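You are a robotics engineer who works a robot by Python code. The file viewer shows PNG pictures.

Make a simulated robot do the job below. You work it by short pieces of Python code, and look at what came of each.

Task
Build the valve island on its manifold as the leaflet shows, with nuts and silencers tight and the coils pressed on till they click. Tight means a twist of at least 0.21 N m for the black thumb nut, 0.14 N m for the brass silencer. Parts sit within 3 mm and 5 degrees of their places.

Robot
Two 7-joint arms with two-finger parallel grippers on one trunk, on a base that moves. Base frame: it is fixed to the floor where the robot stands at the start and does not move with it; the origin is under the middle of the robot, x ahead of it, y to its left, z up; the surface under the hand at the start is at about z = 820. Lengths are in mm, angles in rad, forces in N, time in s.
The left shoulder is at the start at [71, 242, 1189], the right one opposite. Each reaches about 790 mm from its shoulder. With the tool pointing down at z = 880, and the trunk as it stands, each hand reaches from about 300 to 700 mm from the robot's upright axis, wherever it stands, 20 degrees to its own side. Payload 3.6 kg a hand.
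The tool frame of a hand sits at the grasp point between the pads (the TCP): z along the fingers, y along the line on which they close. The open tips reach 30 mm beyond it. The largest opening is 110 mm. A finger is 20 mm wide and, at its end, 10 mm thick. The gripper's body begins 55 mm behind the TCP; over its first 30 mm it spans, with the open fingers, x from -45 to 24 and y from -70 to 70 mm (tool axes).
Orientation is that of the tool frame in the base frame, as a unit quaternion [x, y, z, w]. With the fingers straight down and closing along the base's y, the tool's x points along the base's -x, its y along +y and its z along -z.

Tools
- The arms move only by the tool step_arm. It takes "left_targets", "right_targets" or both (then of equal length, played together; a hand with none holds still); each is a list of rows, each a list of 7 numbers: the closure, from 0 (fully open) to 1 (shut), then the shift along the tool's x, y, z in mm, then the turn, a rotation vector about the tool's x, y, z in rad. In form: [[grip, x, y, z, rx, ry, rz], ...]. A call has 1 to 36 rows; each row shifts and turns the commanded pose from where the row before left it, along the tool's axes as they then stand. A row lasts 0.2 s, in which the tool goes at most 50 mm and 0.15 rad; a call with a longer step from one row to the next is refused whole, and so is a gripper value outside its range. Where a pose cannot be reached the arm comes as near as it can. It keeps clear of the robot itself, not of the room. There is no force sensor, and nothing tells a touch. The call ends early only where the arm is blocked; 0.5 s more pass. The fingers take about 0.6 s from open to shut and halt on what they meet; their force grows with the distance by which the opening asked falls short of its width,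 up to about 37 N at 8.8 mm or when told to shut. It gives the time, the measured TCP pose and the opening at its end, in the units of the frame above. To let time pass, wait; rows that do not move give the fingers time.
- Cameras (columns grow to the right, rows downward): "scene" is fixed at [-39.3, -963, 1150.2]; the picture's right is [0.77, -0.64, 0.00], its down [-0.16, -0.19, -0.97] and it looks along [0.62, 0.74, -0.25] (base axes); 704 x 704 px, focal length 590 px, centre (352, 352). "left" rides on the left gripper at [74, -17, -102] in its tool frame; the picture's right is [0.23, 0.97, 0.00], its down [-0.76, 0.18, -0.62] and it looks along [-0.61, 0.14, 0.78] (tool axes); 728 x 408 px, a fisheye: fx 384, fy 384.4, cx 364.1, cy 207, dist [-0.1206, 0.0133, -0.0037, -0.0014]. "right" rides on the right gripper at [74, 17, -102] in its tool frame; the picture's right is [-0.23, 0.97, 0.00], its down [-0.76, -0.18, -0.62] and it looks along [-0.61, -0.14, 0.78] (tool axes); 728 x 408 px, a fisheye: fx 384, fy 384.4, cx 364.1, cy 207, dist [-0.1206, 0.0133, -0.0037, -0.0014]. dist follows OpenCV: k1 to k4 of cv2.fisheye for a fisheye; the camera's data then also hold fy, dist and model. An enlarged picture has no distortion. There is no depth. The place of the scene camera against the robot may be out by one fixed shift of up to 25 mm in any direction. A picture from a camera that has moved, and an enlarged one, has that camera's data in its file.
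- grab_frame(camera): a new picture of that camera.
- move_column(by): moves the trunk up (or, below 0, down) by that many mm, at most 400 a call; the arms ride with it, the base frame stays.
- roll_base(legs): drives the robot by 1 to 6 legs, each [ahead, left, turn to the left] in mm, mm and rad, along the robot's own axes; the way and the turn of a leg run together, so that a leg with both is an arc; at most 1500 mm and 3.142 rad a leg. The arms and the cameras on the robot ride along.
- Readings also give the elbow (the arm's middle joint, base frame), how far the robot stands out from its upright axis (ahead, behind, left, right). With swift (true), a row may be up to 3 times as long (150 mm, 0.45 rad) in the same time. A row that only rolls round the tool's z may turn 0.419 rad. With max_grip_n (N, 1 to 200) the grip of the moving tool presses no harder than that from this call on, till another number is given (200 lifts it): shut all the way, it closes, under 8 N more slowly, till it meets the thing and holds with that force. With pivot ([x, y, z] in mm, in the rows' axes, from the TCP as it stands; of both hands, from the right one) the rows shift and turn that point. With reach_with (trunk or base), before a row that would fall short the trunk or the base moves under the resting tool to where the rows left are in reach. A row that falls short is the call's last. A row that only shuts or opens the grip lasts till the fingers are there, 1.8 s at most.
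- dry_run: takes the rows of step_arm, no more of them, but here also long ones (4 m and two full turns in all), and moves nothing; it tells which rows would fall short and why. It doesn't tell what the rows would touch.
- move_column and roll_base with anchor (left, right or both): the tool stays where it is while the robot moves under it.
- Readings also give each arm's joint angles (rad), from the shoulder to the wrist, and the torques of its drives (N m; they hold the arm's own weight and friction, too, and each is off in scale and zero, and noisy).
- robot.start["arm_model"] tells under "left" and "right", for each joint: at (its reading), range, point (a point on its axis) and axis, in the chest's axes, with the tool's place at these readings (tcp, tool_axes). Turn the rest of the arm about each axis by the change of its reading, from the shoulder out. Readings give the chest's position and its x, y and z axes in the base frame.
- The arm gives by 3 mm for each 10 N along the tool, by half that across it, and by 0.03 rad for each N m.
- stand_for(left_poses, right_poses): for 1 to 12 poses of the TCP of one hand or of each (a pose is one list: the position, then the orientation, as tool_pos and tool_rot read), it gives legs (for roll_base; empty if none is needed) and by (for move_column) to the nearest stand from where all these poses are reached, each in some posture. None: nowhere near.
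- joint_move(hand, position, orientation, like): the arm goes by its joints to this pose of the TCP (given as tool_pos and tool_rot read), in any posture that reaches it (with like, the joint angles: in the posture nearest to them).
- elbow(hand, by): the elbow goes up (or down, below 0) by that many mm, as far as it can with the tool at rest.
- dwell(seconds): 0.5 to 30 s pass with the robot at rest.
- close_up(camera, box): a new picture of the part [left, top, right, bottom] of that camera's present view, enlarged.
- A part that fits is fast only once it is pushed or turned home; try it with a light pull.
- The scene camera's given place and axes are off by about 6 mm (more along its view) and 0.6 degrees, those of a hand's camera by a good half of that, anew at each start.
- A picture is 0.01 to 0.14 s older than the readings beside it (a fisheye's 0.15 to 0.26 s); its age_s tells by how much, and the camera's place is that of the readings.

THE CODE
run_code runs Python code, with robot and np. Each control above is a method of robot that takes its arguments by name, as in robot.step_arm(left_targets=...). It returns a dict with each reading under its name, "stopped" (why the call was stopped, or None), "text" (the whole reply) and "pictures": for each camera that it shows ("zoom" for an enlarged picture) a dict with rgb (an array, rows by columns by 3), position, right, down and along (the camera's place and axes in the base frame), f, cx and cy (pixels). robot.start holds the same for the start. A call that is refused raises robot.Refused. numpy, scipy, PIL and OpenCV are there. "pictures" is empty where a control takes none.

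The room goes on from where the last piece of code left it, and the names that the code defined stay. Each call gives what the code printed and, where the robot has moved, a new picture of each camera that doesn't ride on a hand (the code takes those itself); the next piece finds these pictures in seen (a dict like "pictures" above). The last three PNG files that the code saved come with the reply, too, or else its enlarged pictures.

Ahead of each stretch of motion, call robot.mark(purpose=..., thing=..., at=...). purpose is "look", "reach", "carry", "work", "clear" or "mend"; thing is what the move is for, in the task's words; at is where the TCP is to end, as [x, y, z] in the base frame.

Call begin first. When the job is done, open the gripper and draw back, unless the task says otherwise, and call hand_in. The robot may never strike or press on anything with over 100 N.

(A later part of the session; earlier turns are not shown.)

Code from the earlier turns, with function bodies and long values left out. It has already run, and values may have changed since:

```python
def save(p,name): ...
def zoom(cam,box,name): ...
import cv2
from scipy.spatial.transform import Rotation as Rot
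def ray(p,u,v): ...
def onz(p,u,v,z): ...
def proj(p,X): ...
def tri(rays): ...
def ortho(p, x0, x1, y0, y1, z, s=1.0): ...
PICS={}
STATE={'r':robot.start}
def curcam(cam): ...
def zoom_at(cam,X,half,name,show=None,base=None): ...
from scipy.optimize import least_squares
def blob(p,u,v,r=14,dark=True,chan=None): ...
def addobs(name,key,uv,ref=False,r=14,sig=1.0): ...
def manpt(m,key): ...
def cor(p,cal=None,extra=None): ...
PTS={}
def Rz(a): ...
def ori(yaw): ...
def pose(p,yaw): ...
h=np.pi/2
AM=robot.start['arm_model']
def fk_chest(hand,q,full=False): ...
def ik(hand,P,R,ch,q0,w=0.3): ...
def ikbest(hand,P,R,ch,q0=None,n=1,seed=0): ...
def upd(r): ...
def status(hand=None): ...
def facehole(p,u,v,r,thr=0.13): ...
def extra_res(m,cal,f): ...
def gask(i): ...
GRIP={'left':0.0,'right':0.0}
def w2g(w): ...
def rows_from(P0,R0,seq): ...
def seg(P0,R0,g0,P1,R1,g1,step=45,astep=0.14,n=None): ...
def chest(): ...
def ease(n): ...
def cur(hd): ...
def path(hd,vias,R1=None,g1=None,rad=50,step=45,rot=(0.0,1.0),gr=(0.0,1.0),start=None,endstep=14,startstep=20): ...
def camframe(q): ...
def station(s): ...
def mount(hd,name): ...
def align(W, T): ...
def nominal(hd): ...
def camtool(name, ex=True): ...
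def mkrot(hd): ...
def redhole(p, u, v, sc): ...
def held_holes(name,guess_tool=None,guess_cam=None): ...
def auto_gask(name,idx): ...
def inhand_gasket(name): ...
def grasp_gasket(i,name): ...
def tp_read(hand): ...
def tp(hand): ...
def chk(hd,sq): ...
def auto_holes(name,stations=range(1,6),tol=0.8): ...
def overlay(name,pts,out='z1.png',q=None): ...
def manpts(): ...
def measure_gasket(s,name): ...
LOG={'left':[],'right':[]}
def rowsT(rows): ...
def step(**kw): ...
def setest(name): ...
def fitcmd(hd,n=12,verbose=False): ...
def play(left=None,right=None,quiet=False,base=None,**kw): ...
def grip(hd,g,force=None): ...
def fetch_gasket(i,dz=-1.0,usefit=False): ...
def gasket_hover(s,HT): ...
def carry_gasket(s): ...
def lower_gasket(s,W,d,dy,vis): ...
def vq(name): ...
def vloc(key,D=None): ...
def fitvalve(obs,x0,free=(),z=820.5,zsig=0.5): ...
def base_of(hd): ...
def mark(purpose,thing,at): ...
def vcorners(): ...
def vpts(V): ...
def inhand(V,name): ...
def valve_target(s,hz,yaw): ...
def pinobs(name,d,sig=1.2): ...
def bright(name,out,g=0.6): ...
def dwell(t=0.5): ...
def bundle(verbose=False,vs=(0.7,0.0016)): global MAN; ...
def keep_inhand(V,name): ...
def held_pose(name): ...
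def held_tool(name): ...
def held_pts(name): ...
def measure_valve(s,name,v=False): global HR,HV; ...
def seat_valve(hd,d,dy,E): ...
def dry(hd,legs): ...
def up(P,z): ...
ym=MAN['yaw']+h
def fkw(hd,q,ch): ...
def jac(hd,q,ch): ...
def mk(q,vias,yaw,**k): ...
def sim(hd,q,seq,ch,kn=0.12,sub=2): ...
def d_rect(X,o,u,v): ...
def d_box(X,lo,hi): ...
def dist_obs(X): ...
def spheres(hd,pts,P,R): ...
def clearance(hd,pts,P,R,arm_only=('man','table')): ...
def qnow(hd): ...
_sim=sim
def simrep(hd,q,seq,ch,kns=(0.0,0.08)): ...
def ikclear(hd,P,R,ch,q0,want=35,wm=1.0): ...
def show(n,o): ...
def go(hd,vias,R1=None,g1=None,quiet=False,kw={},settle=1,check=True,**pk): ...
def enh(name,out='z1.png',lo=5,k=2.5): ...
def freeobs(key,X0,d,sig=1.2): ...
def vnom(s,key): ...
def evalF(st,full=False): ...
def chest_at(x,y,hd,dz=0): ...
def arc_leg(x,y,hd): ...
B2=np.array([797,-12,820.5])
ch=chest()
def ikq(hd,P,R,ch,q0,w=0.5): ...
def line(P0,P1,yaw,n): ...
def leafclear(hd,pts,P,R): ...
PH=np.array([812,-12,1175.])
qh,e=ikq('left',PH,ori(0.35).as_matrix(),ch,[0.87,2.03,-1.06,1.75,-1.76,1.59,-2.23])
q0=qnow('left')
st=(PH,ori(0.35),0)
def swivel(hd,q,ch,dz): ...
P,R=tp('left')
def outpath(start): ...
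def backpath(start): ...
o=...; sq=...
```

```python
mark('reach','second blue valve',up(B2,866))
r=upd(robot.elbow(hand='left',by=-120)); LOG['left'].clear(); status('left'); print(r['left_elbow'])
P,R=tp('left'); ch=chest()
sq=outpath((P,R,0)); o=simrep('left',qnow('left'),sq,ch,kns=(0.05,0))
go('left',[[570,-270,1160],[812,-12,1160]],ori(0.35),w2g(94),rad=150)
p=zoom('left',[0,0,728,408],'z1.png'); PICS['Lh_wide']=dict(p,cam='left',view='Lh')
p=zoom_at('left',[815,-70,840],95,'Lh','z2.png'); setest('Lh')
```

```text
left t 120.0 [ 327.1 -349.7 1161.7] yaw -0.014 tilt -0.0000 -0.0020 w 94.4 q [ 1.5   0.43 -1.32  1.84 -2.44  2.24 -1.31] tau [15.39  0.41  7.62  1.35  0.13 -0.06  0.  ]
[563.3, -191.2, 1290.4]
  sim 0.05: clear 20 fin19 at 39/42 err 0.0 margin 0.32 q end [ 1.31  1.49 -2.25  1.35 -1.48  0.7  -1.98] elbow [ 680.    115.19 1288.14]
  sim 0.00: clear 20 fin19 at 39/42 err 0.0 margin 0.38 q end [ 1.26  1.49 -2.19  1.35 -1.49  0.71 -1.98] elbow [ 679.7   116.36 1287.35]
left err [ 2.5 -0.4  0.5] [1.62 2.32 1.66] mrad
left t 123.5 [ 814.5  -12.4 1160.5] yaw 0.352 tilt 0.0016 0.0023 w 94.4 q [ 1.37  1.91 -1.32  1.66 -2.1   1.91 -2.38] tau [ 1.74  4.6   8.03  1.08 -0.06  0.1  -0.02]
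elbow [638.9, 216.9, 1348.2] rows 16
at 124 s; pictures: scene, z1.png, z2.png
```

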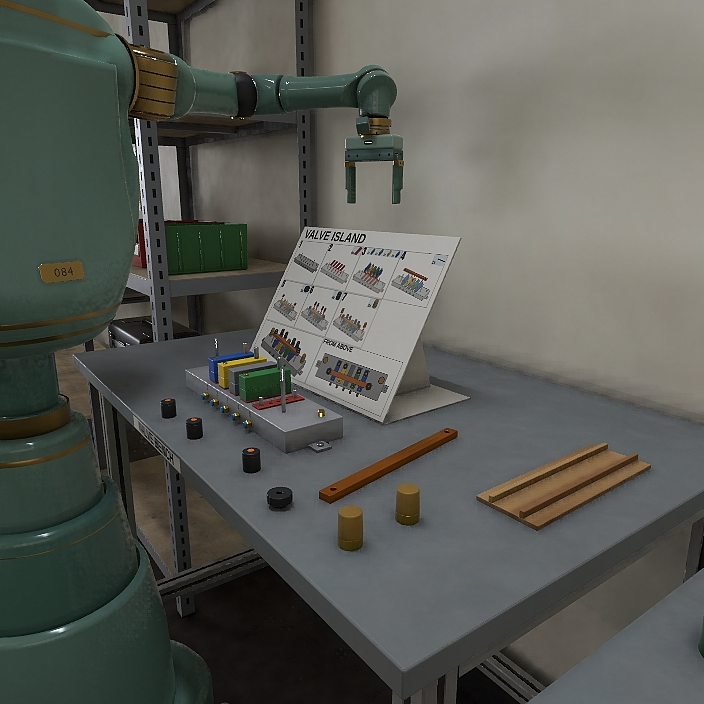

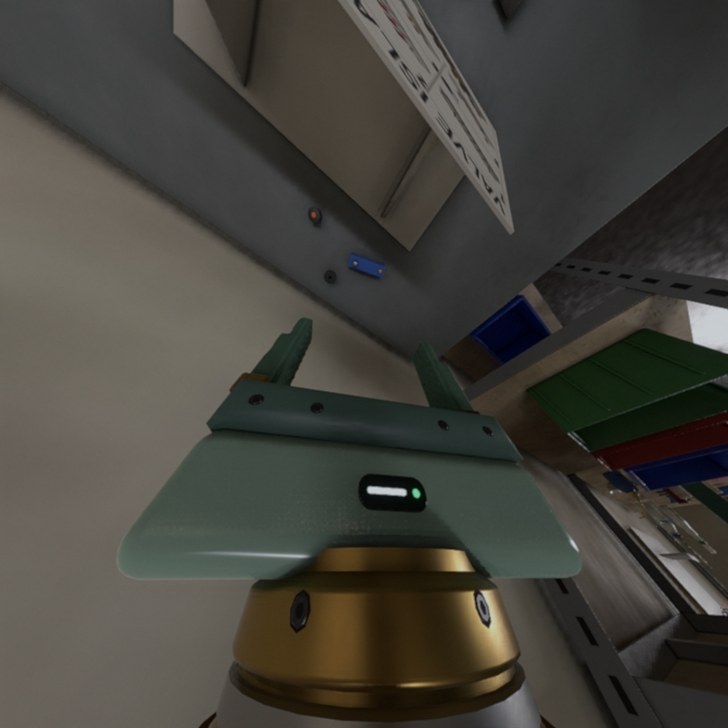

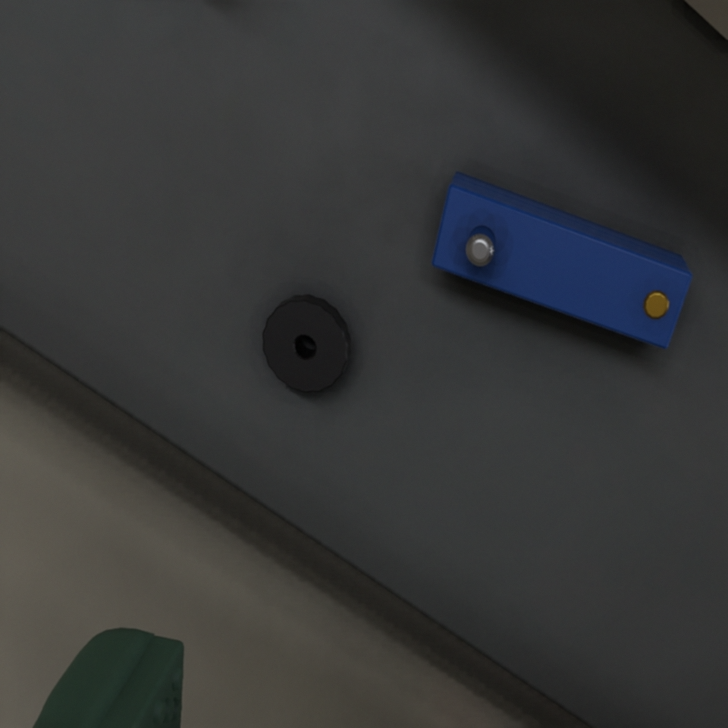

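```python
BLUE2=fitvalve([('Lh',(1,-1,1),(451,186)),('Lh',(1,1,1),(432,265)),('Lh',(-1,1,1),(667,349)),('Lh',(-1,-1,1),(692,274)),('Lh','stem',(479,250)),('Lh','btn',(657,305))],[797,-12,-1.22],(),z=820.7,zsig=0.5)
q=vq('Lh'); print('nut',onz(q,305,346,835),np.linalg.norm(onz(q,263,346,835)-onz(q,350,346,835)))
print('edge',[onz(q,*uv,820.7) for uv in [(0,327),(300,530),(590,727)]],'shadow end',onz(q,300,565,820.7))
q=vq('Lh_wide'); print('coil',onz(q,314,216,848.5),'fin',onz(q,381,215,823),onz(q,247,87,823),'foot',onz(q,411,250,822),onz(q,174,35,822))
print('top corner',onz(q,513,233,1086),onz(q,352,0,1086))
p=zoom('left',[220,0,340,60],'z1.png'); PICS['Lh_coil']=dict(p,cam='left',view='Lh')
zoom_at('scene',[790,-20,1290],110,'S_hand','z2.png');
```

```text
pose [798.78 -15.84] yaw -1.2996 z 820.66 {} res [-0.87 -1.19 -0.18  0.27  0.13 -0.23  0.97  0.6   0.97  1.08 -1.05 -0.51 -0.11]
nut [865.54 -72.25 835.  ] 28.46415200158483
edge [array([ 919.7 , -160.69,  820.7 ]), array([926.51, -46.75, 820.7 ]), array([934.97,  89.88, 820.7 ])] shadow end [938.46 -40.94 820.7 ]
coil [ 784.93 -141.91  848.5 ] fin [713.82 -38.05 823.  ] [ 708.34 -282.79  823.  ] foot [723.92  51.1  822.  ] [ 720.01 -369.46  822.  ]
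top corner [ 685.08   49.15 1086.  ] [ 680.19 -110.57 1086.  ]
at 124 s; pictures: z1.png, z2.png
```

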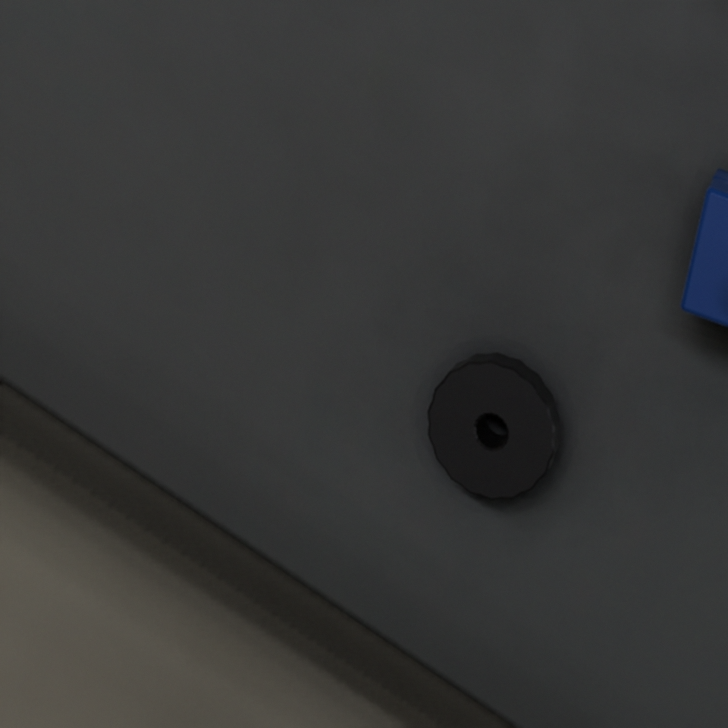

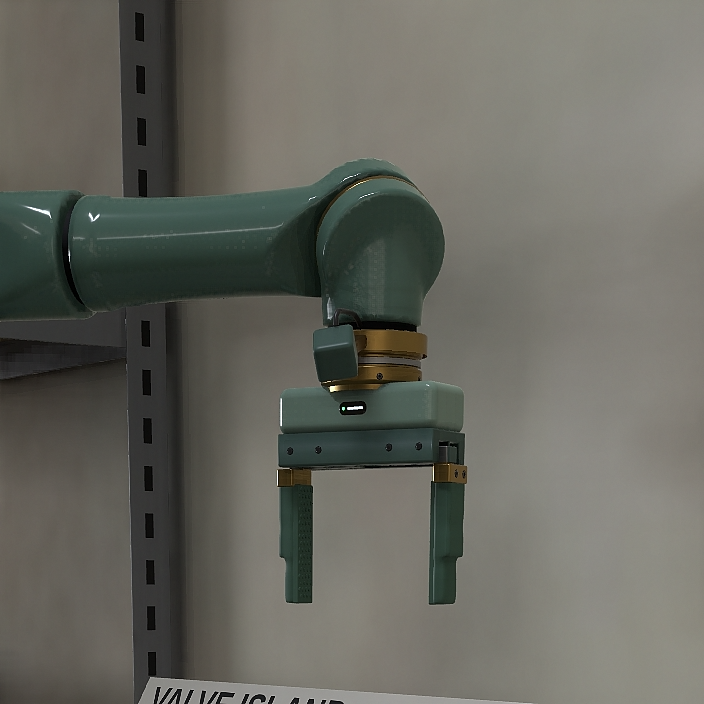

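```python
B2=BLUE2[0]; y2=BLUE2[1]+h
def leafnow(hd):
    P,R,pts=fkw(hd,qnow(hd),chest()); return np.array(leafclear(hd,pts,P,R)).round()
b=base_of('left'); print(b[0])
sq=path('left',[[812,-15,950],up(B2,925),up(B2,866)],ori(y2),w2g(94),start=(b[0],b[1],0),rad=15); simrep('left',qnow('left'),sq,chest())
mark('reach','second blue valve',up(B2,864))
go('left',[[812,-15,990],[B2[0]+3,B2[1],935]],ori(y2),w2g(94),rad=30); print(leafnow('left'))
p=zoom_at('left',B2+[0,0,25],120,'Lh2'); setest('Lh2'); overlay('Lh2',vpts(BLUE2))
p=zoom('left',[0,0,728,408],'z2.png'); PICS['Lh2_wide']=dict(p,cam='left',view='Lh2')
```

```text
[ 814.58  -13.28 1160.06]
  sim 0.00: clear 19 fin19 at 15/16 err 0.0 margin 0.35 q end [ 1.27  1.48 -2.21  1.34 -1.47  0.7  -2.07] elbow [ 680.48  110.77 1287.81]
  sim 0.08: clear 19 fin19 at 15/16 err 0.0 margin 0.47 q end [ 1.16  1.49 -2.09  1.34 -1.49  0.72 -2.07] elbow [ 679.82  113.33 1286.05]
left err [-2.18  0.14 -1.4 ] [ 4.24 -1.44  5.82] mrad
left t 125.5 [799.6 -15.7 933.6] yaw 0.277 tilt -0.0025 0.0037 w 94.4 q [ 1.34  1.67 -2.02  1.52 -1.75  0.99 -2.06] tau [ 3.96  5.44  5.98  0.56 -0.01 -0.01  0.02]
elbow [666.4, 161.6, 1308.8] rows 8
[64. 30. 70.]
at 125 s; pictures: scene, z1.png, z2.png
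```

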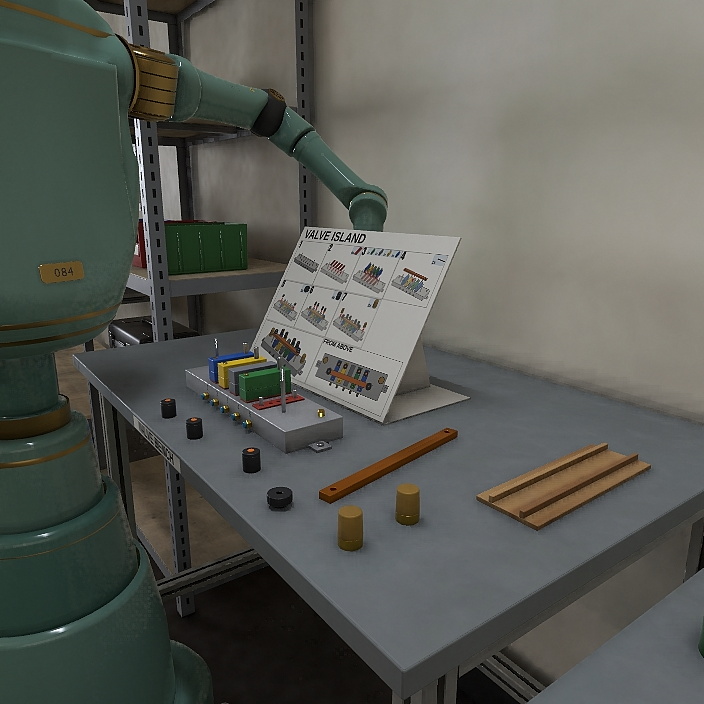

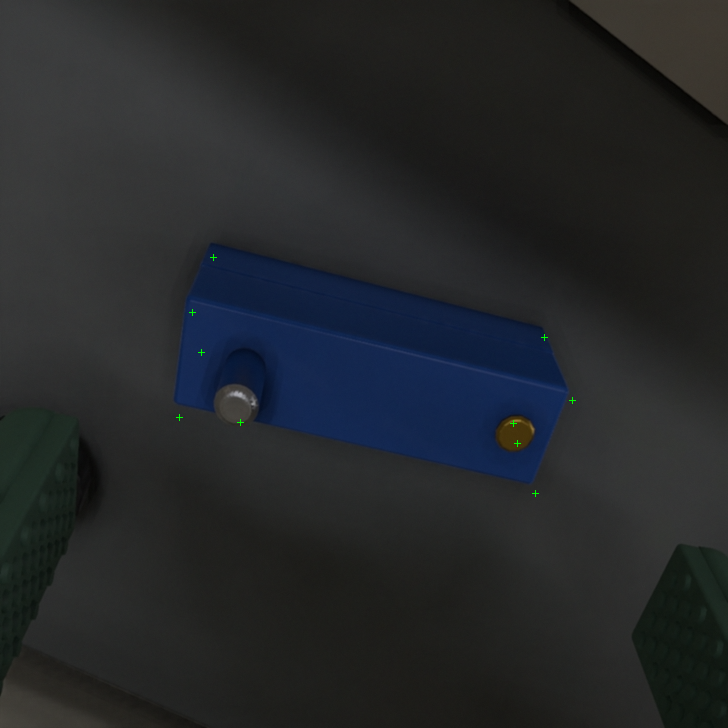

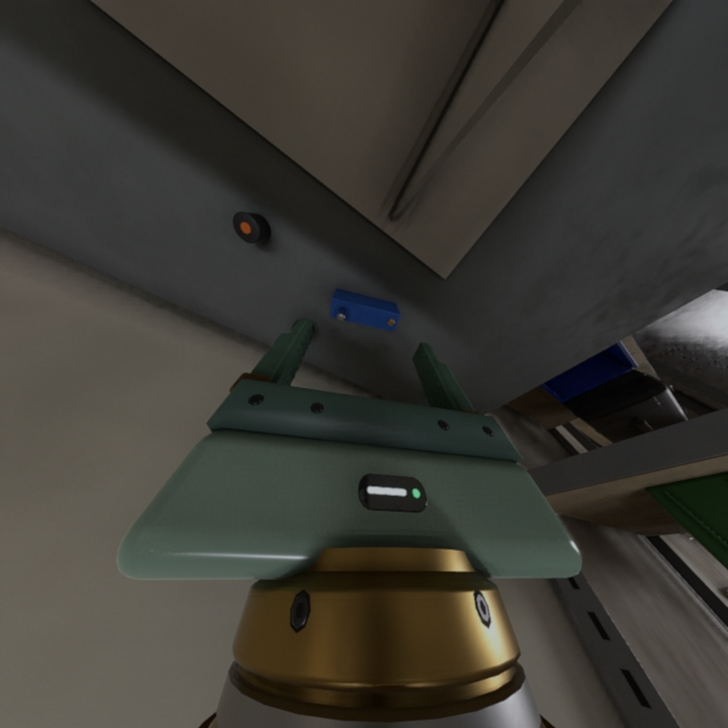

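```python
BLUE2=fitvalve([('Lh2',(1,-1,1),(188,299)),('Lh2',(1,1,1),(174,402)),('Lh2',(-1,1,1),(531,484)),('Lh2',(-1,-1,1),(568,389)),('Lh2',(1,-1,0),(211,242)),('Lh2','stem',(236,406)),('Lh2','btn',(516,434))],[797,-12,-1.22],(),z=820.7,zsig=1)
q=vq('Lh2_wide'); print('coil',onz(q,245,228,848.5))
print(fitcmd('left',verbose=True)[0])
B2=BLUE2[0]; y2=BLUE2[1]+h
go('left',[up(B2,900),up(B2,864)],ori(y2),w2g(94),rad=20,settle=0); print(leafnow('left'))
p=zoom_at('left',B2+[0,0,25],150,'Lh3'); overlay('Lh3',vpts(BLUE2))
```

```text
pose [797.11 -17.64] yaw -1.3111 z 819.97 {} res [-0.03 -2.85  0.05  0.87  0.8   0.15  1.44  0.85 -0.46  1.51  0.01  0.85 -1.82 -0.95 -1.09]
coil [ 780.67 -144.7   848.5 ]
[[  -1.28    0.82    0.17   -1.26   -3.9     1.09  327.1  -349.7  1161.7 ]
 [   1.72    0.03    1.71    1.72   -1.58    3.22  815.36  -13.32 1160.08]
 [  -1.15   -0.39   -1.78    2.27   -1.24    4.87  799.05  -16.38  931.56]]
[800.2  -15.99 933.35]
left err [0.09 0.64 0.6 ] [-3.45 -4.48 -1.1 ] mrad
left t 126.6 [797.2 -17.  864.6] yaw 0.259 tilt -0.0034 -0.0045 w 94.4 q [ 1.19  1.48 -2.13  1.35 -1.49  0.7  -2.06] tau [5.55 7.61 4.02 0.06 0.   0.01 0.02]
elbow [681.1, 111.3, 1285.2] rows 3
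[39. 16. 74.]
at 127 s; pictures: scene, z1.png
```

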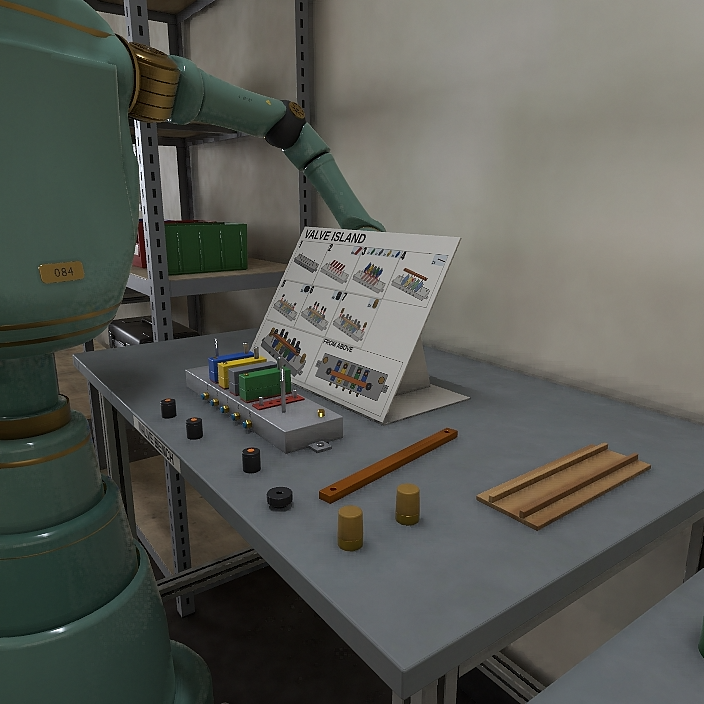

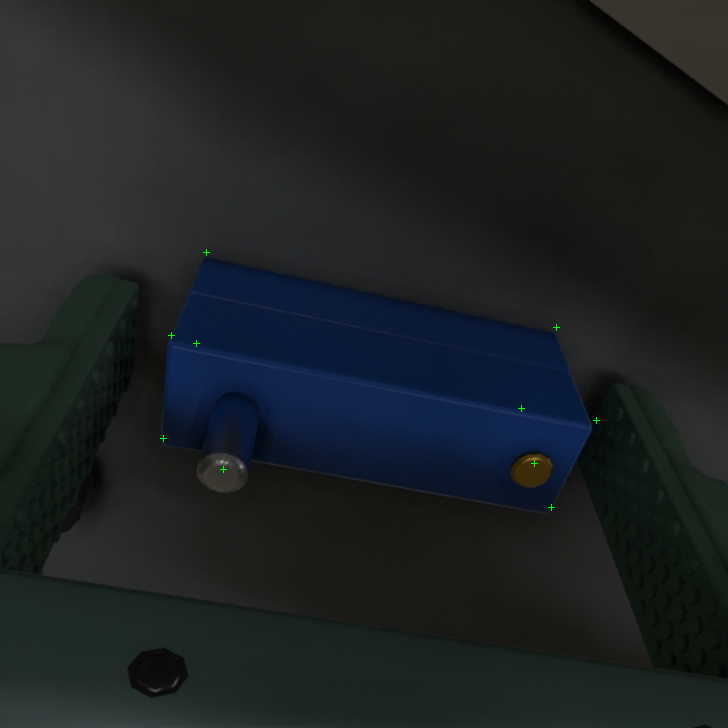

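```python
grip('left',1.0,25)
p=zoom_at('left',B2+[0,0,25],130,'Lh4'); setest('Lh4'); enh('Lh4',lo=0,k=3.5)
```

```text
left t 127.8 [797.6 -16.5 864.3] yaw 0.261 tilt -0.0034 -0.0045 w 76.1 q [ 1.19  1.48 -2.13  1.34 -1.49  0.7  -2.06] tau [ 4.96  6.59  4.73 -0.87  0.07 -0.02 -0.02]
at 128 s; pictures: scene, z1.png
```

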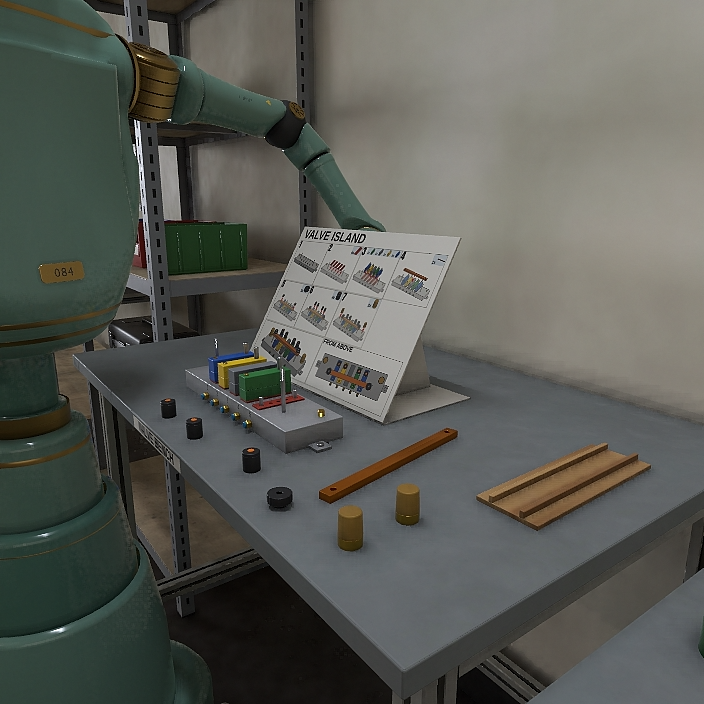

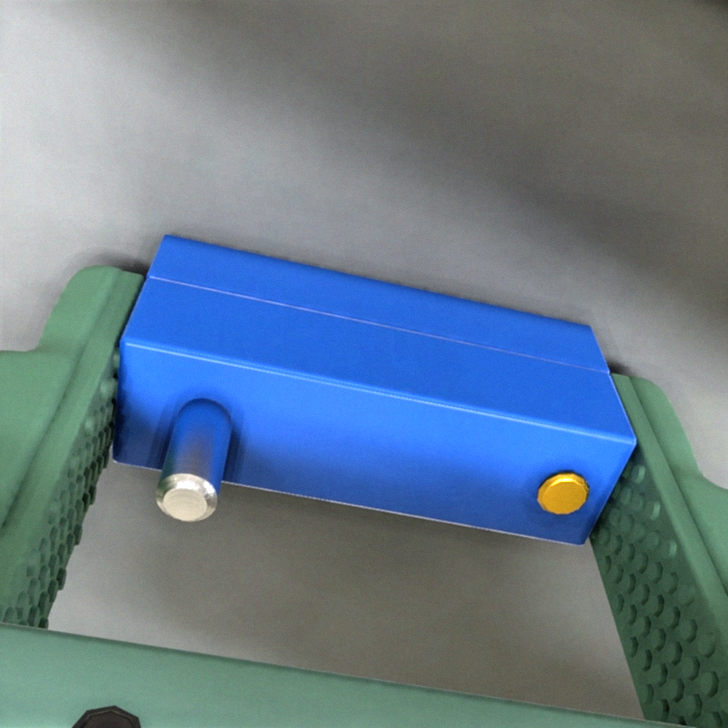

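```python
A=fitvalve([('Lh4',(-1,-1,1),(636,442)),('Lh4',(1,-1,1),(120,342)),('Lh4',(1,1,1),(113,461)),('Lh4',(-1,1,1),(584,545)),('Lh4',(-1,-1,0),(590,326)),('Lh4',(1,-1,0),(165,235)),('Lh4','stem',(185,503.5)),('Lh4','btn',(563,494))],[797,-17,-1.31],(),zsig=10)
keep_inhand(A,'Lh4'); HV,HR=held_tool('Lh4'); print(HV,HR.apply([1,0,0]))
Ph,Rh=valve_target(5,MAN['ph']+6,h); P,R=base_of('left')
vias=[up(P,915),[812,-15,950],[812,-15,1175],[580,-230,1165],up(Ph,990),Ph]; pk=dict(rad=[15,15,50,120,35],rot=(0.4,0.88),endstep=6)
sq=path('left',vias,Rh,1,start=(P,R,1),**pk); o=simrep('left',qnow('left'),sq,chest()); print(len(sq))
c=np.array([leafclear('left',p,P_,R_) for _,p,_,P_,R_ in o]); print(c[12:].min(0))
print(min(dist_obs(np.array([s[0]+s[1].apply([a,b,43]) for a in(-11,11) for b in (-48,0,48)]))['leaf'].min() for s in sq))
mark('carry','second blue valve',valve_target(5,3,h)[0])
go('left',vias,Rh,**pk)
p=zoom_at('left',station(5)+[0,-15,25],185,'Lv5'); overlay('Lv5',manpts()+held_pts('Lv5'))
zoom_at('scene',station(5)+[0,0,30],58,'S_v5'); overlay('S_v5',manpts()+held_pts('Lv5'),'z2.png')
```

```text
pose [799.74 -17.19] yaw -1.3090 z 821.48 {} res [ 1.52 -0.99  1.55 -1.95 -0.79  2.06 -0.56  1.1  -1.01  0.68 -1.02  1.03  0.2  -0.39 -0.42 -0.99  0.15]
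[-1.34  0.43 42.22] [-0. -1.  0.]
  sim 0.00: clear 17 fin19 at 0/44 err 0.0 margin 0.13 q end [ 0.88  0.75 -1.39  1.94 -2.73  1.74  0.27] elbow [ 613.24  -61.38 1158.02]
  sim 0.08: clear 17 fin19 at 0/44 err 0.0 margin 0.15 q end [ 0.91  0.75 -1.43  1.94 -2.7   1.72  0.29] elbow [ 615.09  -64.69 1163.25]
22
[ 46.15 111.58  60.74]
32.68563480450682
left err [-0.26  1.37 -1.28] [ 1.37 -1.46 -1.72] mrad
left t 132.8 [ 411.5 -261.4  915. ] yaw 1.504 tilt -0.0015 -0.0014 w 76.1 q [ 0.91  0.75 -1.43  1.94 -2.71  1.73  0.29] tau [11.63  3.49  6.48  4.73  0.05 -0.01 -0.09]
elbow [615.0, -62.8, 1162.4] rows 23
at 133 s; pictures: scene, z1.png, z2.png
```

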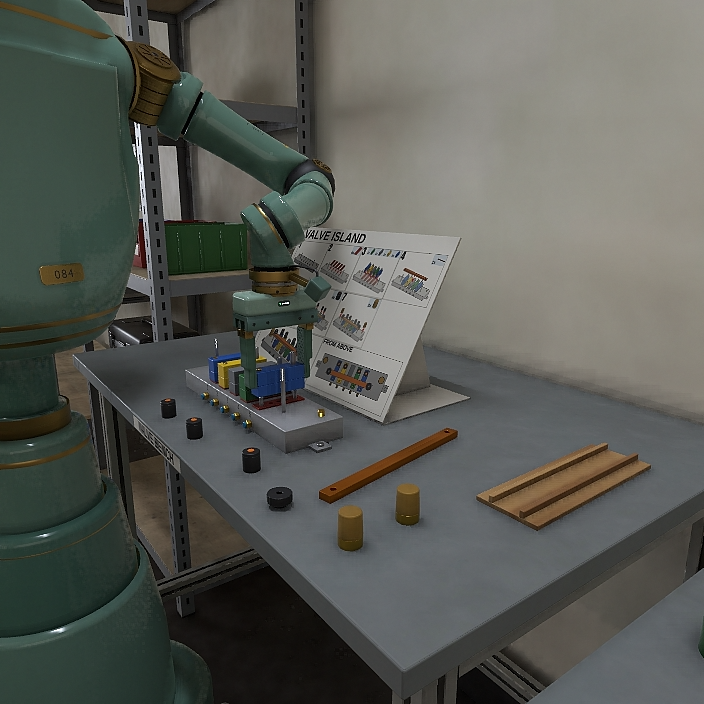

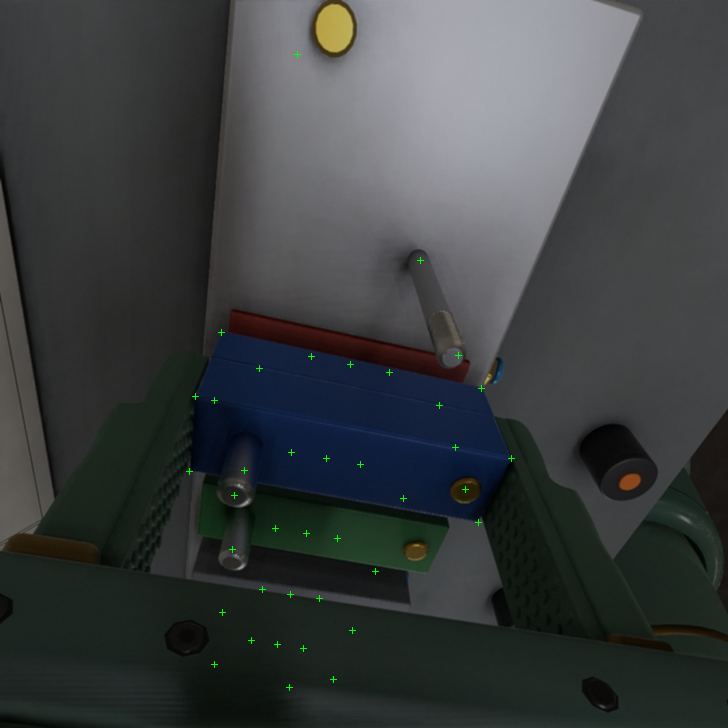

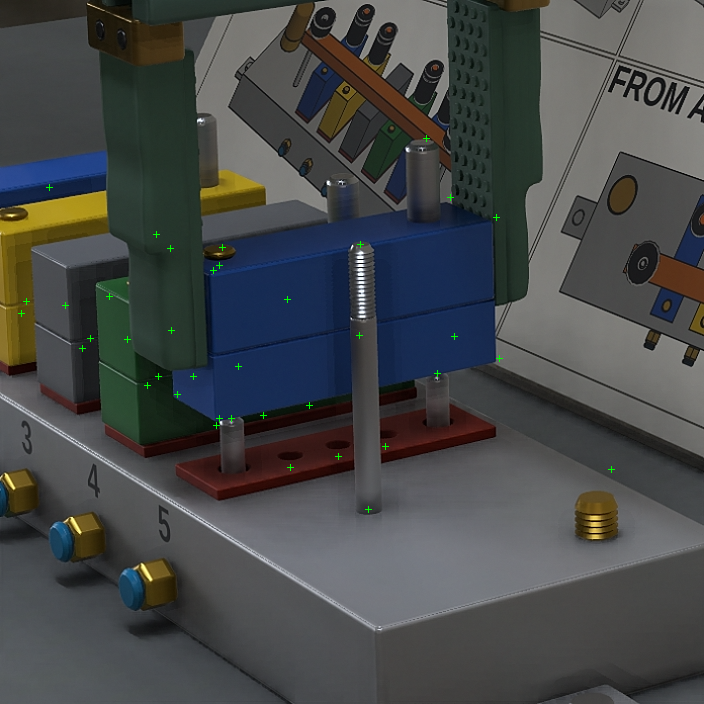

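```python
pinobs('Lv5',{('s',-1):(452,357.5)}); addobs('Lv5',('sb',-1),(418.5,260),sig=2)
freeobs(('nip',-1,0),[428,-343,862],{'Lv5':(335,28),'S_v5':(596,496),'S_n2':(318,368)},1.5)
freeobs(('nip',1,0),[448,-32,862],{'Lv1':(253.5,540.5),'S_man':(191,221),'R5':(376,684),'R1_man':(569,523)},2)
freeobs(('stem',4,0),vnom(4,'stem'),{'Lv5':(233,560),'LF':(237,526),'S_v1234':(555,287),'S_v5':(342,179)})
freeobs(('btn',4,0),vnom(4,'btn'),{'Lv5':(415,551),'LF':(314,321),'S_v1234':(355,390.5)})
freeobs(('stem',1,0),vnom(1,'stem'),{'LF':(594,618),'S_v1234':(351,198)})
freeobs(('btn',1,0),vnom(1,'btn'),{'LF':(684,429),'S_v1234':(165,290)})
freeobs(('btn',2,0),vnom(2,'btn'),{'LF':(563,392)})
pinobs('LF',{(5,-1):(162,258),(5,1):(89,434),('s',-1):(34,352)},1.5)
d,dy,E=measure_valve(5,'Lv5',True)
for k in PTS:
    if k[1] in('nip','stem','btn'): print(k,PTS[k],Rz(-MAN['yaw']).apply(PTS[k]-station(3)))
B=fitvalve([('S_v5','stem',(422,144)),('S_v5','btn',(219,251)),('S_v5',(-1,-1,0),(215,418)),('S_v5',(-1,1,0),(173,397)),('S_v5',(1,-1,0),(495,362))],[411,-261,-0.06],(),z=MAN['z']-d[2],zsig=0.5); print(station(5))
```

```text
{'x': (416.44, 0.31), 'y': (-185.65, 0.33), 'z': (852.65, 1.97), 'yaw': (-0.0649, 0.0011), 'pitch': (38.0, 0.03), 'hs': (13.0, 0.02), 'ps': (28.0, 0.05), 'ph': (15.52, 0.13), 'so': (112.05, 0.17), 'sh': (63.85, 0.22), 'sx': (-12.05, 0.13), 'nx': (30.0, 50.0), 'ny': (150.0, 50.0), 'nh': (12.0, 50.0)}
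left [-2.51 -0.34 -3.13] [-2.02  3.47  5.56] sd [0.61 1.32 1.6 ] [2.06 1.93 1.49]
right [ 0.98 -2.74  0.05] [ 3.5  -0.76  7.12] sd [0.39 1.27 1.55] [1.48 1.28 1.25]
scene [ 4.85  2.96 14.83] [-0.46 -2.59 -1.18] sd [1.02 2.08 0.87] [1.01 1.19 1.  ]
shift [ -0.15   0.3  -19.98] yaw -0.0004 tilt [-1.02 -1.75] EX [-0.68 -0.12 -0.22] E [ 0.35 -0.2  -0.85] HV [-1.12  0.89 42.13]
('f', 'stem', 2, 0) [ 443.16 -149.32  909.94] [24.3  37.98 57.3 ]
('f', 'btn', 2, 0) [ 388.12 -146.23  892.91] [-30.81  37.49  40.27]
('f', 'nip', -1, 0) [ 428.11 -343.17  862.03] [  21.86 -156.43    9.39]
('f', 'nip', 1, 0) [447.1  -34.45 862.2 ] [ 20.79 152.86   9.56]
('f', 'stem', 4, 0) [ 438.07 -225.67  909.95] [ 24.18 -38.54  57.31]
('f', 'btn', 4, 0) [ 383.17 -221.28  892.9 ] [-30.89 -37.71  40.25]
('f', 'stem', 1, 0) [ 445.79 -111.99  910.24] [24.51 75.41 57.59]
('f', 'btn', 1, 0) [ 391.52 -106.95  892.54] [-29.97  76.91  39.9 ]
pose [ 412.1  -261.06] yaw -0.0690 z 872.20 {} res [ 0.69 -2.11 -0.85 -0.68 -0.31  2.9  -0.09 -0.27  0.6  -0.82 -1.27]
[ 411.51 -261.48  852.65]
at 133 s; pictures: z1.png
```

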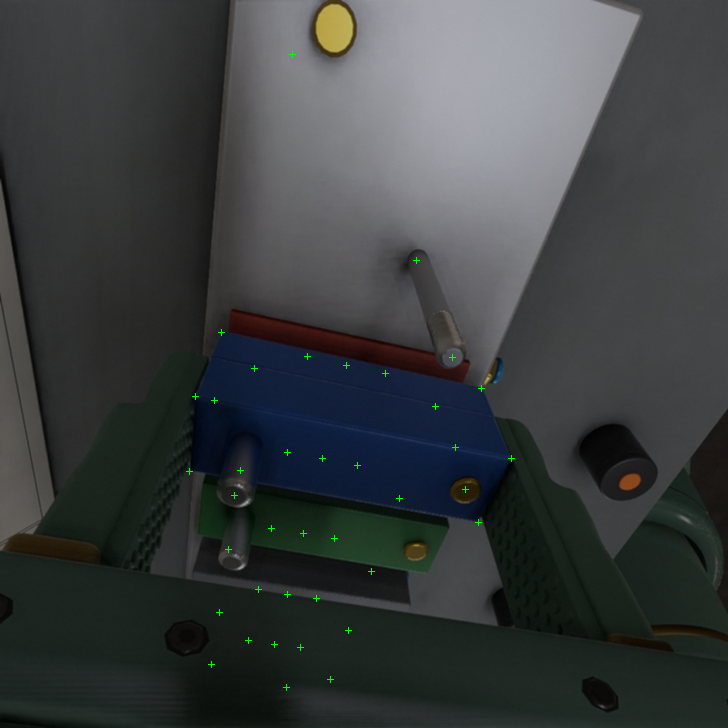

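```python
seat_valve('left',d,dy,E)
zoom_at('scene',station(5)+[0,0,30],58,'S_tmp','z1.png')
zoom_at('scene',[330,-482,830],58,'S_barN','z2.png')
zoom_at('scene',[560,-455,830],58,'S_barF','z3.png');
```

```text
left err [-0.22  0.37  2.43] [ 0.8  -0.44 -1.78] mrad
left t 133.8 [ 411.8 -262.3  899.5] yaw 1.504 tilt -0.0015 -0.0014 w 76.1 q [ 0.89  0.74 -1.43  1.9  -2.72  1.69  0.29] tau [ 9.97  3.1   5.81  4.19 -0.09 -0.43 -0.06]
at 134 s; pictures: scene, z1.png, z2.png, z3.png
```

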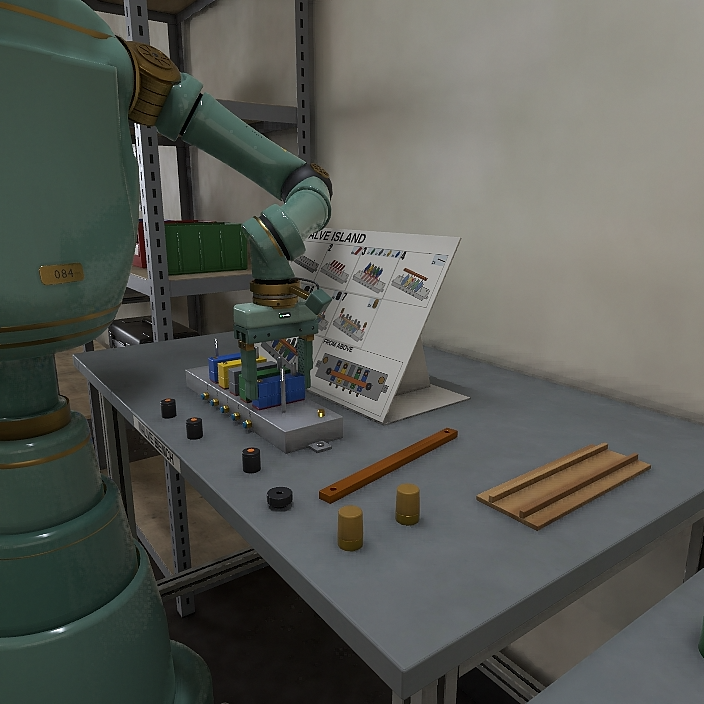

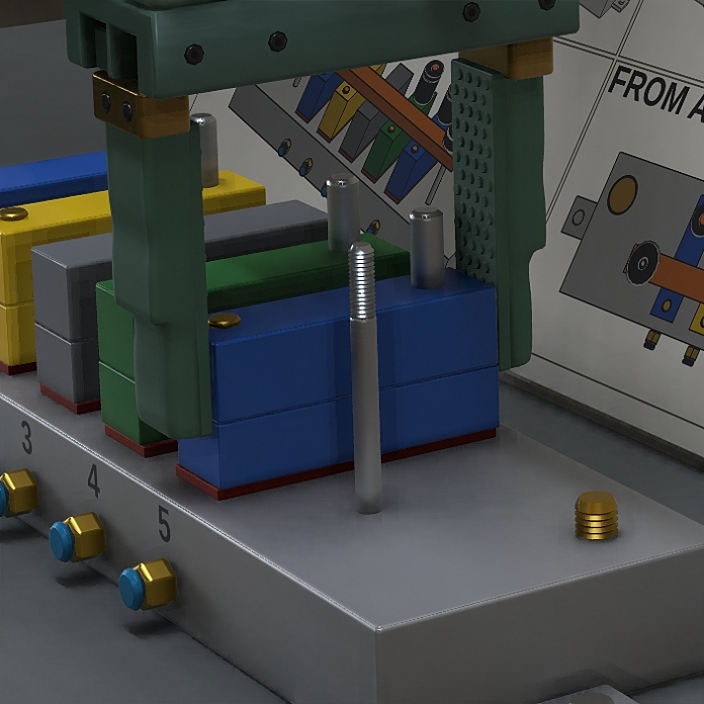

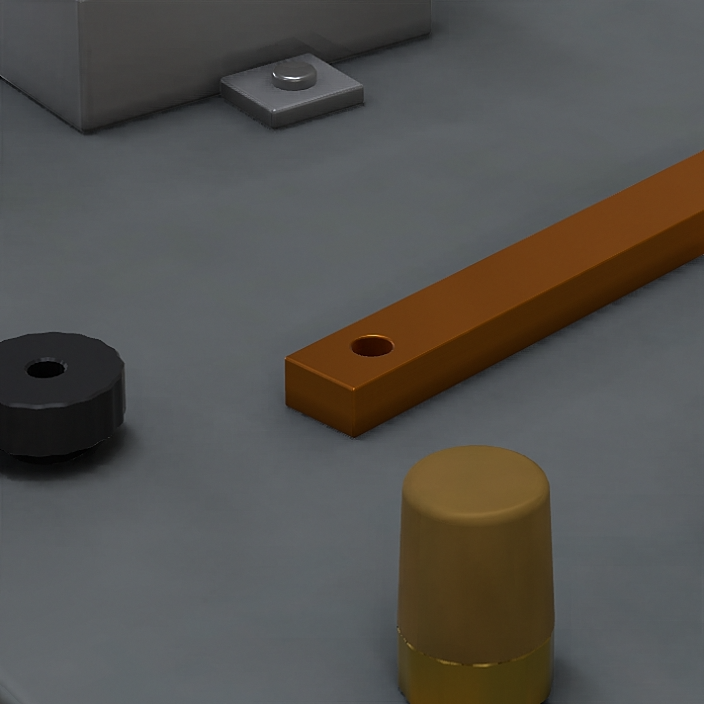

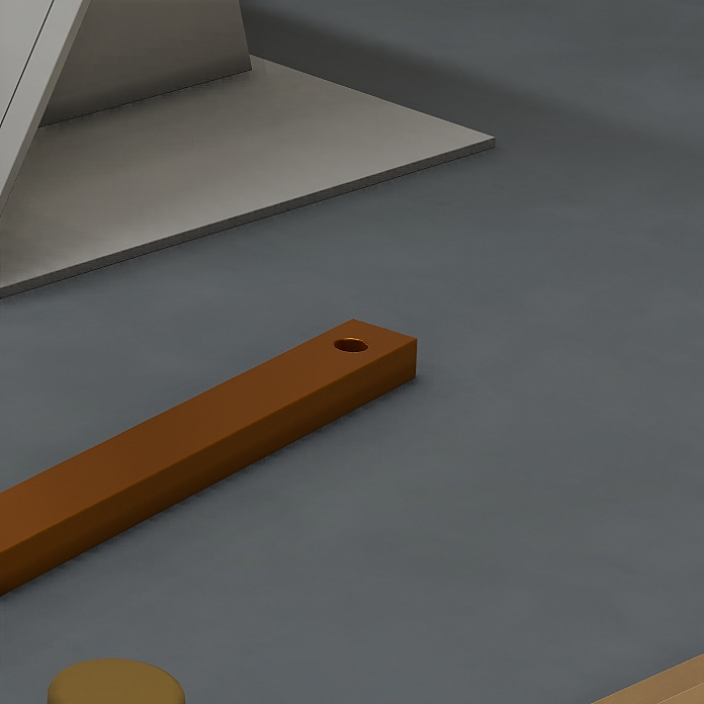

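```python
TZ=820.7
bN=onz(vq('S_barN'),372.5,346,TZ+10); bF=onz(vq('S_barF'),351,345,TZ+10)
print(bN,bF,np.linalg.norm(bF-bN))
c0=onz(vq('S_barN'),354,437,TZ); o_,d_=ray(vq('S_barN'),354,389); print('thick',(o_+d_*((c0[:2]-o_[:2])@d_[:2])/(d_[:2]@d_[:2]))[2]-TZ,'width',np.linalg.norm(c0-onz(vq('S_barN'),285,404,TZ)),'hole',np.linalg.norm(onz(vq('S_barN'),351,346,TZ+10)-onz(vq('S_barN'),394,346,TZ+10)))
print('far hole by right cam',onz(vq('Ry_wide'),340,184,TZ+10),onz(vq('Ry2_wide'),309.5,148,TZ+10))
BC=(bN+bF)/2; byaw=np.arctan2(*(bF-bN)[[1,0]]); print(BC,byaw)
P,R=base_of('left'); ch=chest()
sq=path('left',[up(P,975),[440,-420,935],up(BC,890),up(BC,852.5)],ori(byaw),w2g(40),start=(P,R,w2g(92)),rad=[35,60,20],rot=(0.25,0.85)); o=simrep('left',qnow('left'),sq,ch)
BT=manpt(MAN,('l',MAN['sx'],0,0))
sq=path('left',[up(BC,905),[430,-400,965],up(BT,965),up(BT,951),up(BT,923)],ori(ym),1,start=sq[-1],rad=[25,60,8,5],rot=(0.12,0.7)); o=simrep('left',o[-1][0],sq,ch)
```

```text
[ 337.25 -485.87  830.7 ] [ 559.24 -455.91  830.7 ] 224.0029948032853
thick 9.508474319050606 width 17.688866605796946 hole 7.858031197761342
far hole by right cam [ 559.24 -454.49  830.7 ] [ 559.04 -455.81  830.7 ]
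[ 448.24 -470.89  830.7 ] 0.1341246411340811
  sim 0.00: clear 46 leaf5 at 0/30 err 0.1 margin 0.15 q end [ 1.13 -0.05 -1.51  0.21 -2.14  1.31 -1.82] elbow [ 415.04 -216.15 1175.99]
  sim 0.08: clear 46 leaf5 at 0/30 err 0.1 margin 0.16 q end [ 1.15 -0.05 -1.69  0.21 -1.95  1.28 -1.81] elbow [ 415.13 -216.38 1176.46]
  sim 0.00: clear 86 leaf5 at 31/32 err 10.5 margin 0.22 q end [ 1.21  0.87 -1.91  2.21 -2.64  1.48  0.7 ] elbow [ 644.    -64.17 1221.86]
  sim 0.08: clear 87 leaf5 at 31/32 err 10.6 margin 0.22 q end [ 1.22  0.87 -1.92  2.21 -2.64  1.47  0.71] elbow [ 643.96  -65.68 1223.61]
at 134 s; pictures: none, as the robot has not moved
```

```python
sq=path('left',[up(P,975),[440,-420,935],up(BC,890),up(BC,852.5)],ori(byaw),w2g(40),start=(P,R,w2g(92)),rad=[35,60,20],rot=(0.25,0.85))
print(robot.dry_run(left_targets=rows_from(P,R,sq))['text'])
def chest_dz(dz):
    bx,by_,bh=STATE['r']['robot x, y, heading']; z=STATE['r']['chest position'][2]+dz
    pitch=0.0552+(1321-z)*(0.1442-0.0552)/130; xo=20.4+(1321-z)*(52.5-20.4)/130
    Rb=Rz(bh).as_matrix(); return (Rb@np.array([xo,0,z])+[bx,by_,0],Rb@Rot.from_rotvec([0,pitch,0]).as_matrix())
print(chest_dz(0)[0],chest()[0])
for dz in (-20,-30):
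    c2=chest_dz(dz); print(dz)
    q,e=ikq('left',up(P,975),R.as_matrix(),c2,qnow('left')); 
    sq=path('left',[[440,-420,935],up(BC,890),up(BC,852.5)],ori(byaw),w2g(40),start=(up(P,975),R,0),rad=[60,20],rot=(0.05,0.85)); o=simrep('left',q,sq,c2,kns=(0.03,))
    sq=path('left',[up(BC,905),[430,-400,962],up(BT,962),up(BT,951),up(BT,923)],ori(ym),1,start=sq[-1],rad=[25,60,8,5],rot=(0.12,0.7)); o=simrep('left',o[-1][0],sq,c2,kns=(0.03,))
```

```text
every row is in reach
[ 137.71    4.45 1322.2 ] [ 137.     2.9 1322.2]
-20
  sim 0.03: clear 40 leaf5 at 0/26 err 0.0 margin 0.17 q end [ 1.18  0.14 -1.56  0.6  -2.2   1.38 -1.63] elbow [ 473.41 -208.21 1161.46]
  sim 0.03: clear 39 leaf5 at 31/32 err 0.0 margin 0.12 q end [ 1.    0.92 -1.61  2.27 -2.74  1.7   0.53] elbow [ 646.47  -38.15 1173.86]
-30
  sim 0.03: clear 33 leaf5 at 0/26 err 0.0 margin 0.17 q end [ 1.2   0.18 -1.56  0.7  -2.22  1.41 -1.58] elbow [ 487.69 -207.33 1155.49]
  sim 0.03: clear 32 leaf5 at 31/32 err 0.0 margin 0.12 q end [ 1.02  0.93 -1.6   2.31 -2.74  1.74  0.52] elbow [ 648.96  -39.52 1166.77]
at 134 s; pictures: scene
```

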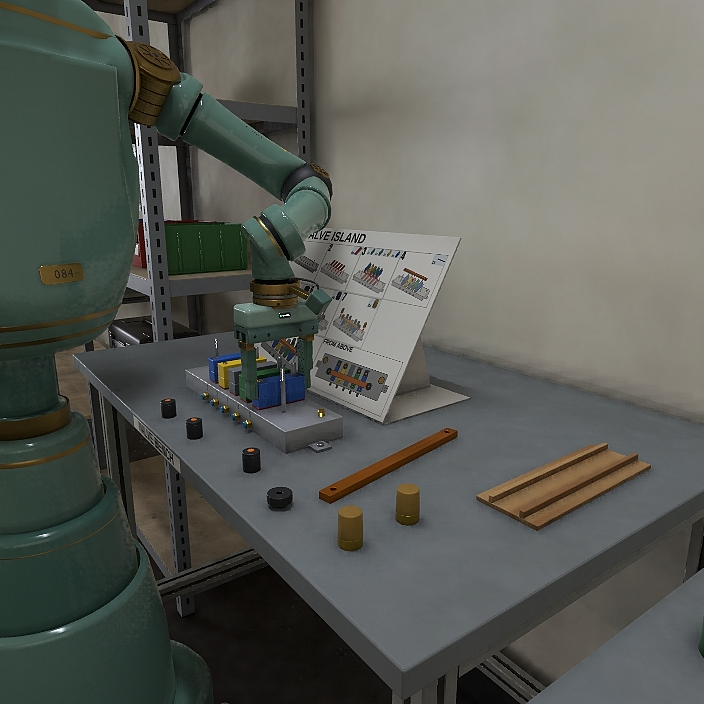

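```python
P,R=base_of('left')
mark('clear','second blue valve',up(P,965)); grip('left',w2g(92))
P,R=base_of('left')
mark('reach','clamp bar',up(BC,853))
go('left',[up(P,975),[440,-420,935],up(BC,890),up(BC,854)],ori(byaw),w2g(42),rad=[35,60,20],rot=(0.25,0.85),gr=(0.35,0.85),endstep=8)
print(STATE['r']['chest position'])
p=zoom('left',[0,0,728,408],'z1.png'); PICS['Lbar_w']=dict(p,cam='left',view='Lbar'); overlay('Lbar_w',[bN,bF,BC])
zoom_at('scene',BC,58,'S_tmp'); P,R=camtool('Lbar_w'); print(P); overlay('S_tmp',[BC]+[P+R.apply([a,b*21,30]) for a in(-10,10) for b in(-1,1)],'z2.png')
```

```text
left t 134.4 [ 413.3 -261.7  896. ] yaw 1.504 tilt -0.0043 -0.0013 w 91.7 q [ 0.88  0.73 -1.44  1.89 -2.72  1.68  0.29] tau [10.55  3.45  6.37  4.87 -0.01 -0.09 -0.02]
left err [-0.24  0.59  1.8 ] [ 2.    0.13 -0.06] mrad
left t 137.8 [ 448.  -470.3  855.8] yaw 0.134 tilt -0.0001 0.0020 w 41.6 q [ 1.14  0.05 -1.56  0.42 -2.14  1.33 -1.71] tau [17.28  0.4   2.56  1.88 -0.01 -0.1  -0.07]
elbow [446.8, -208.8, 1176.8] rows 16
[138.0, 2.5, 1321.2]
[ 448.13 -469.18  854.11]
at 138 s; pictures: scene, z1.png, z2.png
```

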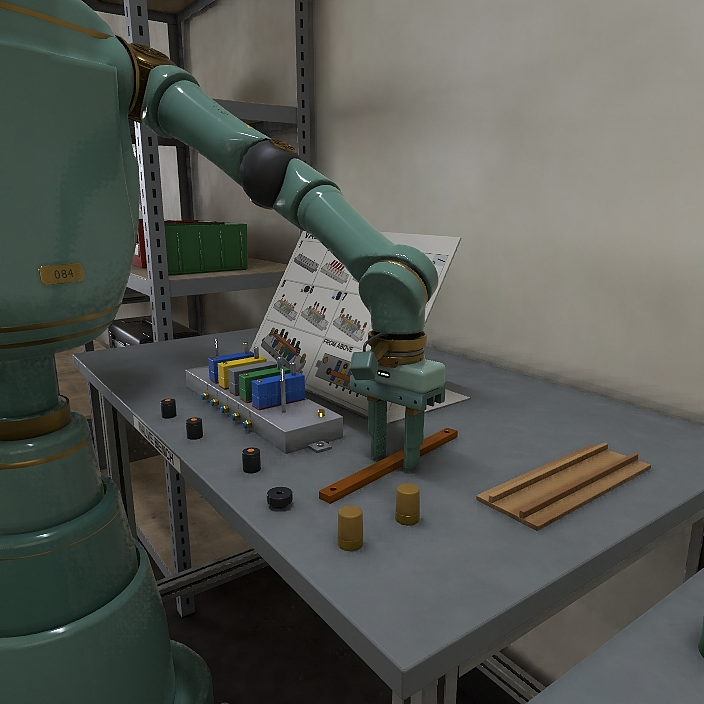

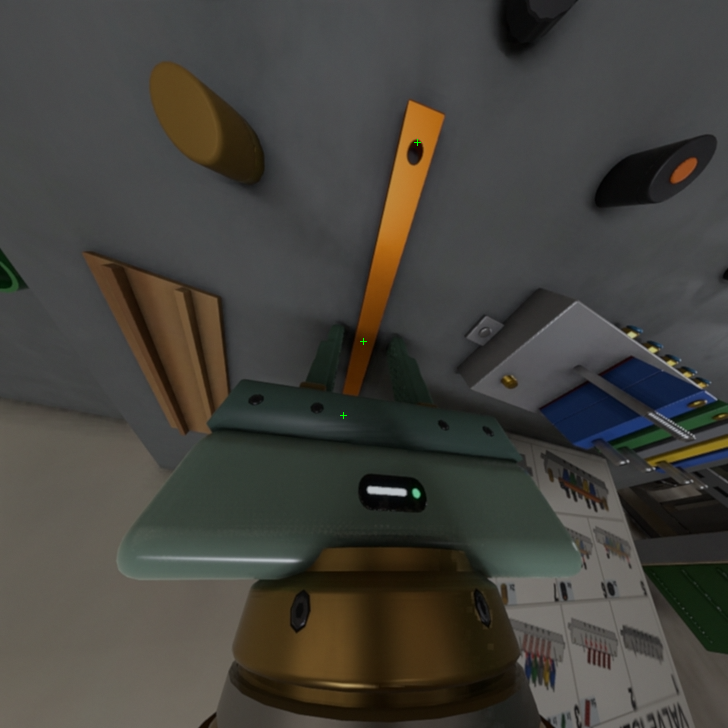

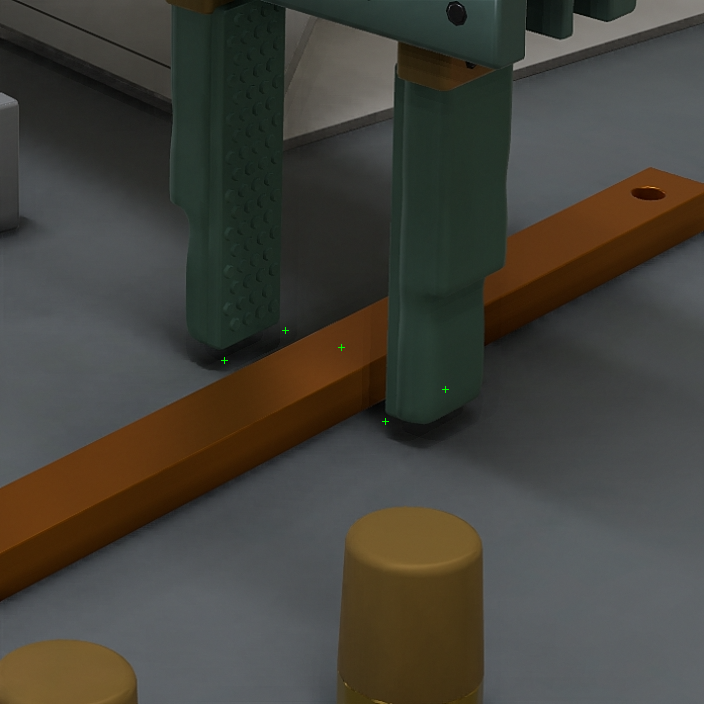

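```python
LOG['left'][-1]['free']=False
b=base_of('left'); P,R=b; print(P)
play(left=[(P+[0,-0.7,-3.5],R,GRIP['left']),(P+[0,-0.7,-3.5],R,1.0)],base={'left':b},max_grip_n=35); LOG['left'][-1]['free']=False
p=zoom('left',[0,0,728,408],'z1.png'); PICS['Lbar_w']=dict(p,cam='left',view='Lbar'); overlay('Lbar_w',[bN,bF,BC])
p=zoom('left',[290,0,480,230],'z3.png'); PICS['Lbar']=dict(p,cam='left',view='Lbar'); print(p['f'],p['cx'],p['cy'])
zoom_at('scene',BC,100,'S_bar2'); P,R=camtool('Lbar_w'); print(P); overlay('S_bar2',[BC,bN,bF]+[P+R.apply([a,b*9,30]) for a in(-10,10) for b in(-1,1)],'z2.png')
```

```text
[ 448.24 -470.89  854.  ]
left err [-1.04  0.69  1.  ] [ 2.    0.13 -0.06] mrad
left t 138.6 [ 447.2 -470.9  851.5] yaw 0.134 tilt -0.0001 0.0020 w 17.4 q [ 1.13 -0.   -1.55  0.31 -2.12  1.31 -1.76] tau [17.4   0.27  1.92  1.72 -0.11 -0.03 -0.07]
1005.2 292.7 665.0
[ 449.03 -472.73  851.44]
at 139 s; pictures: scene, z1.png, z3.png, z2.png
```

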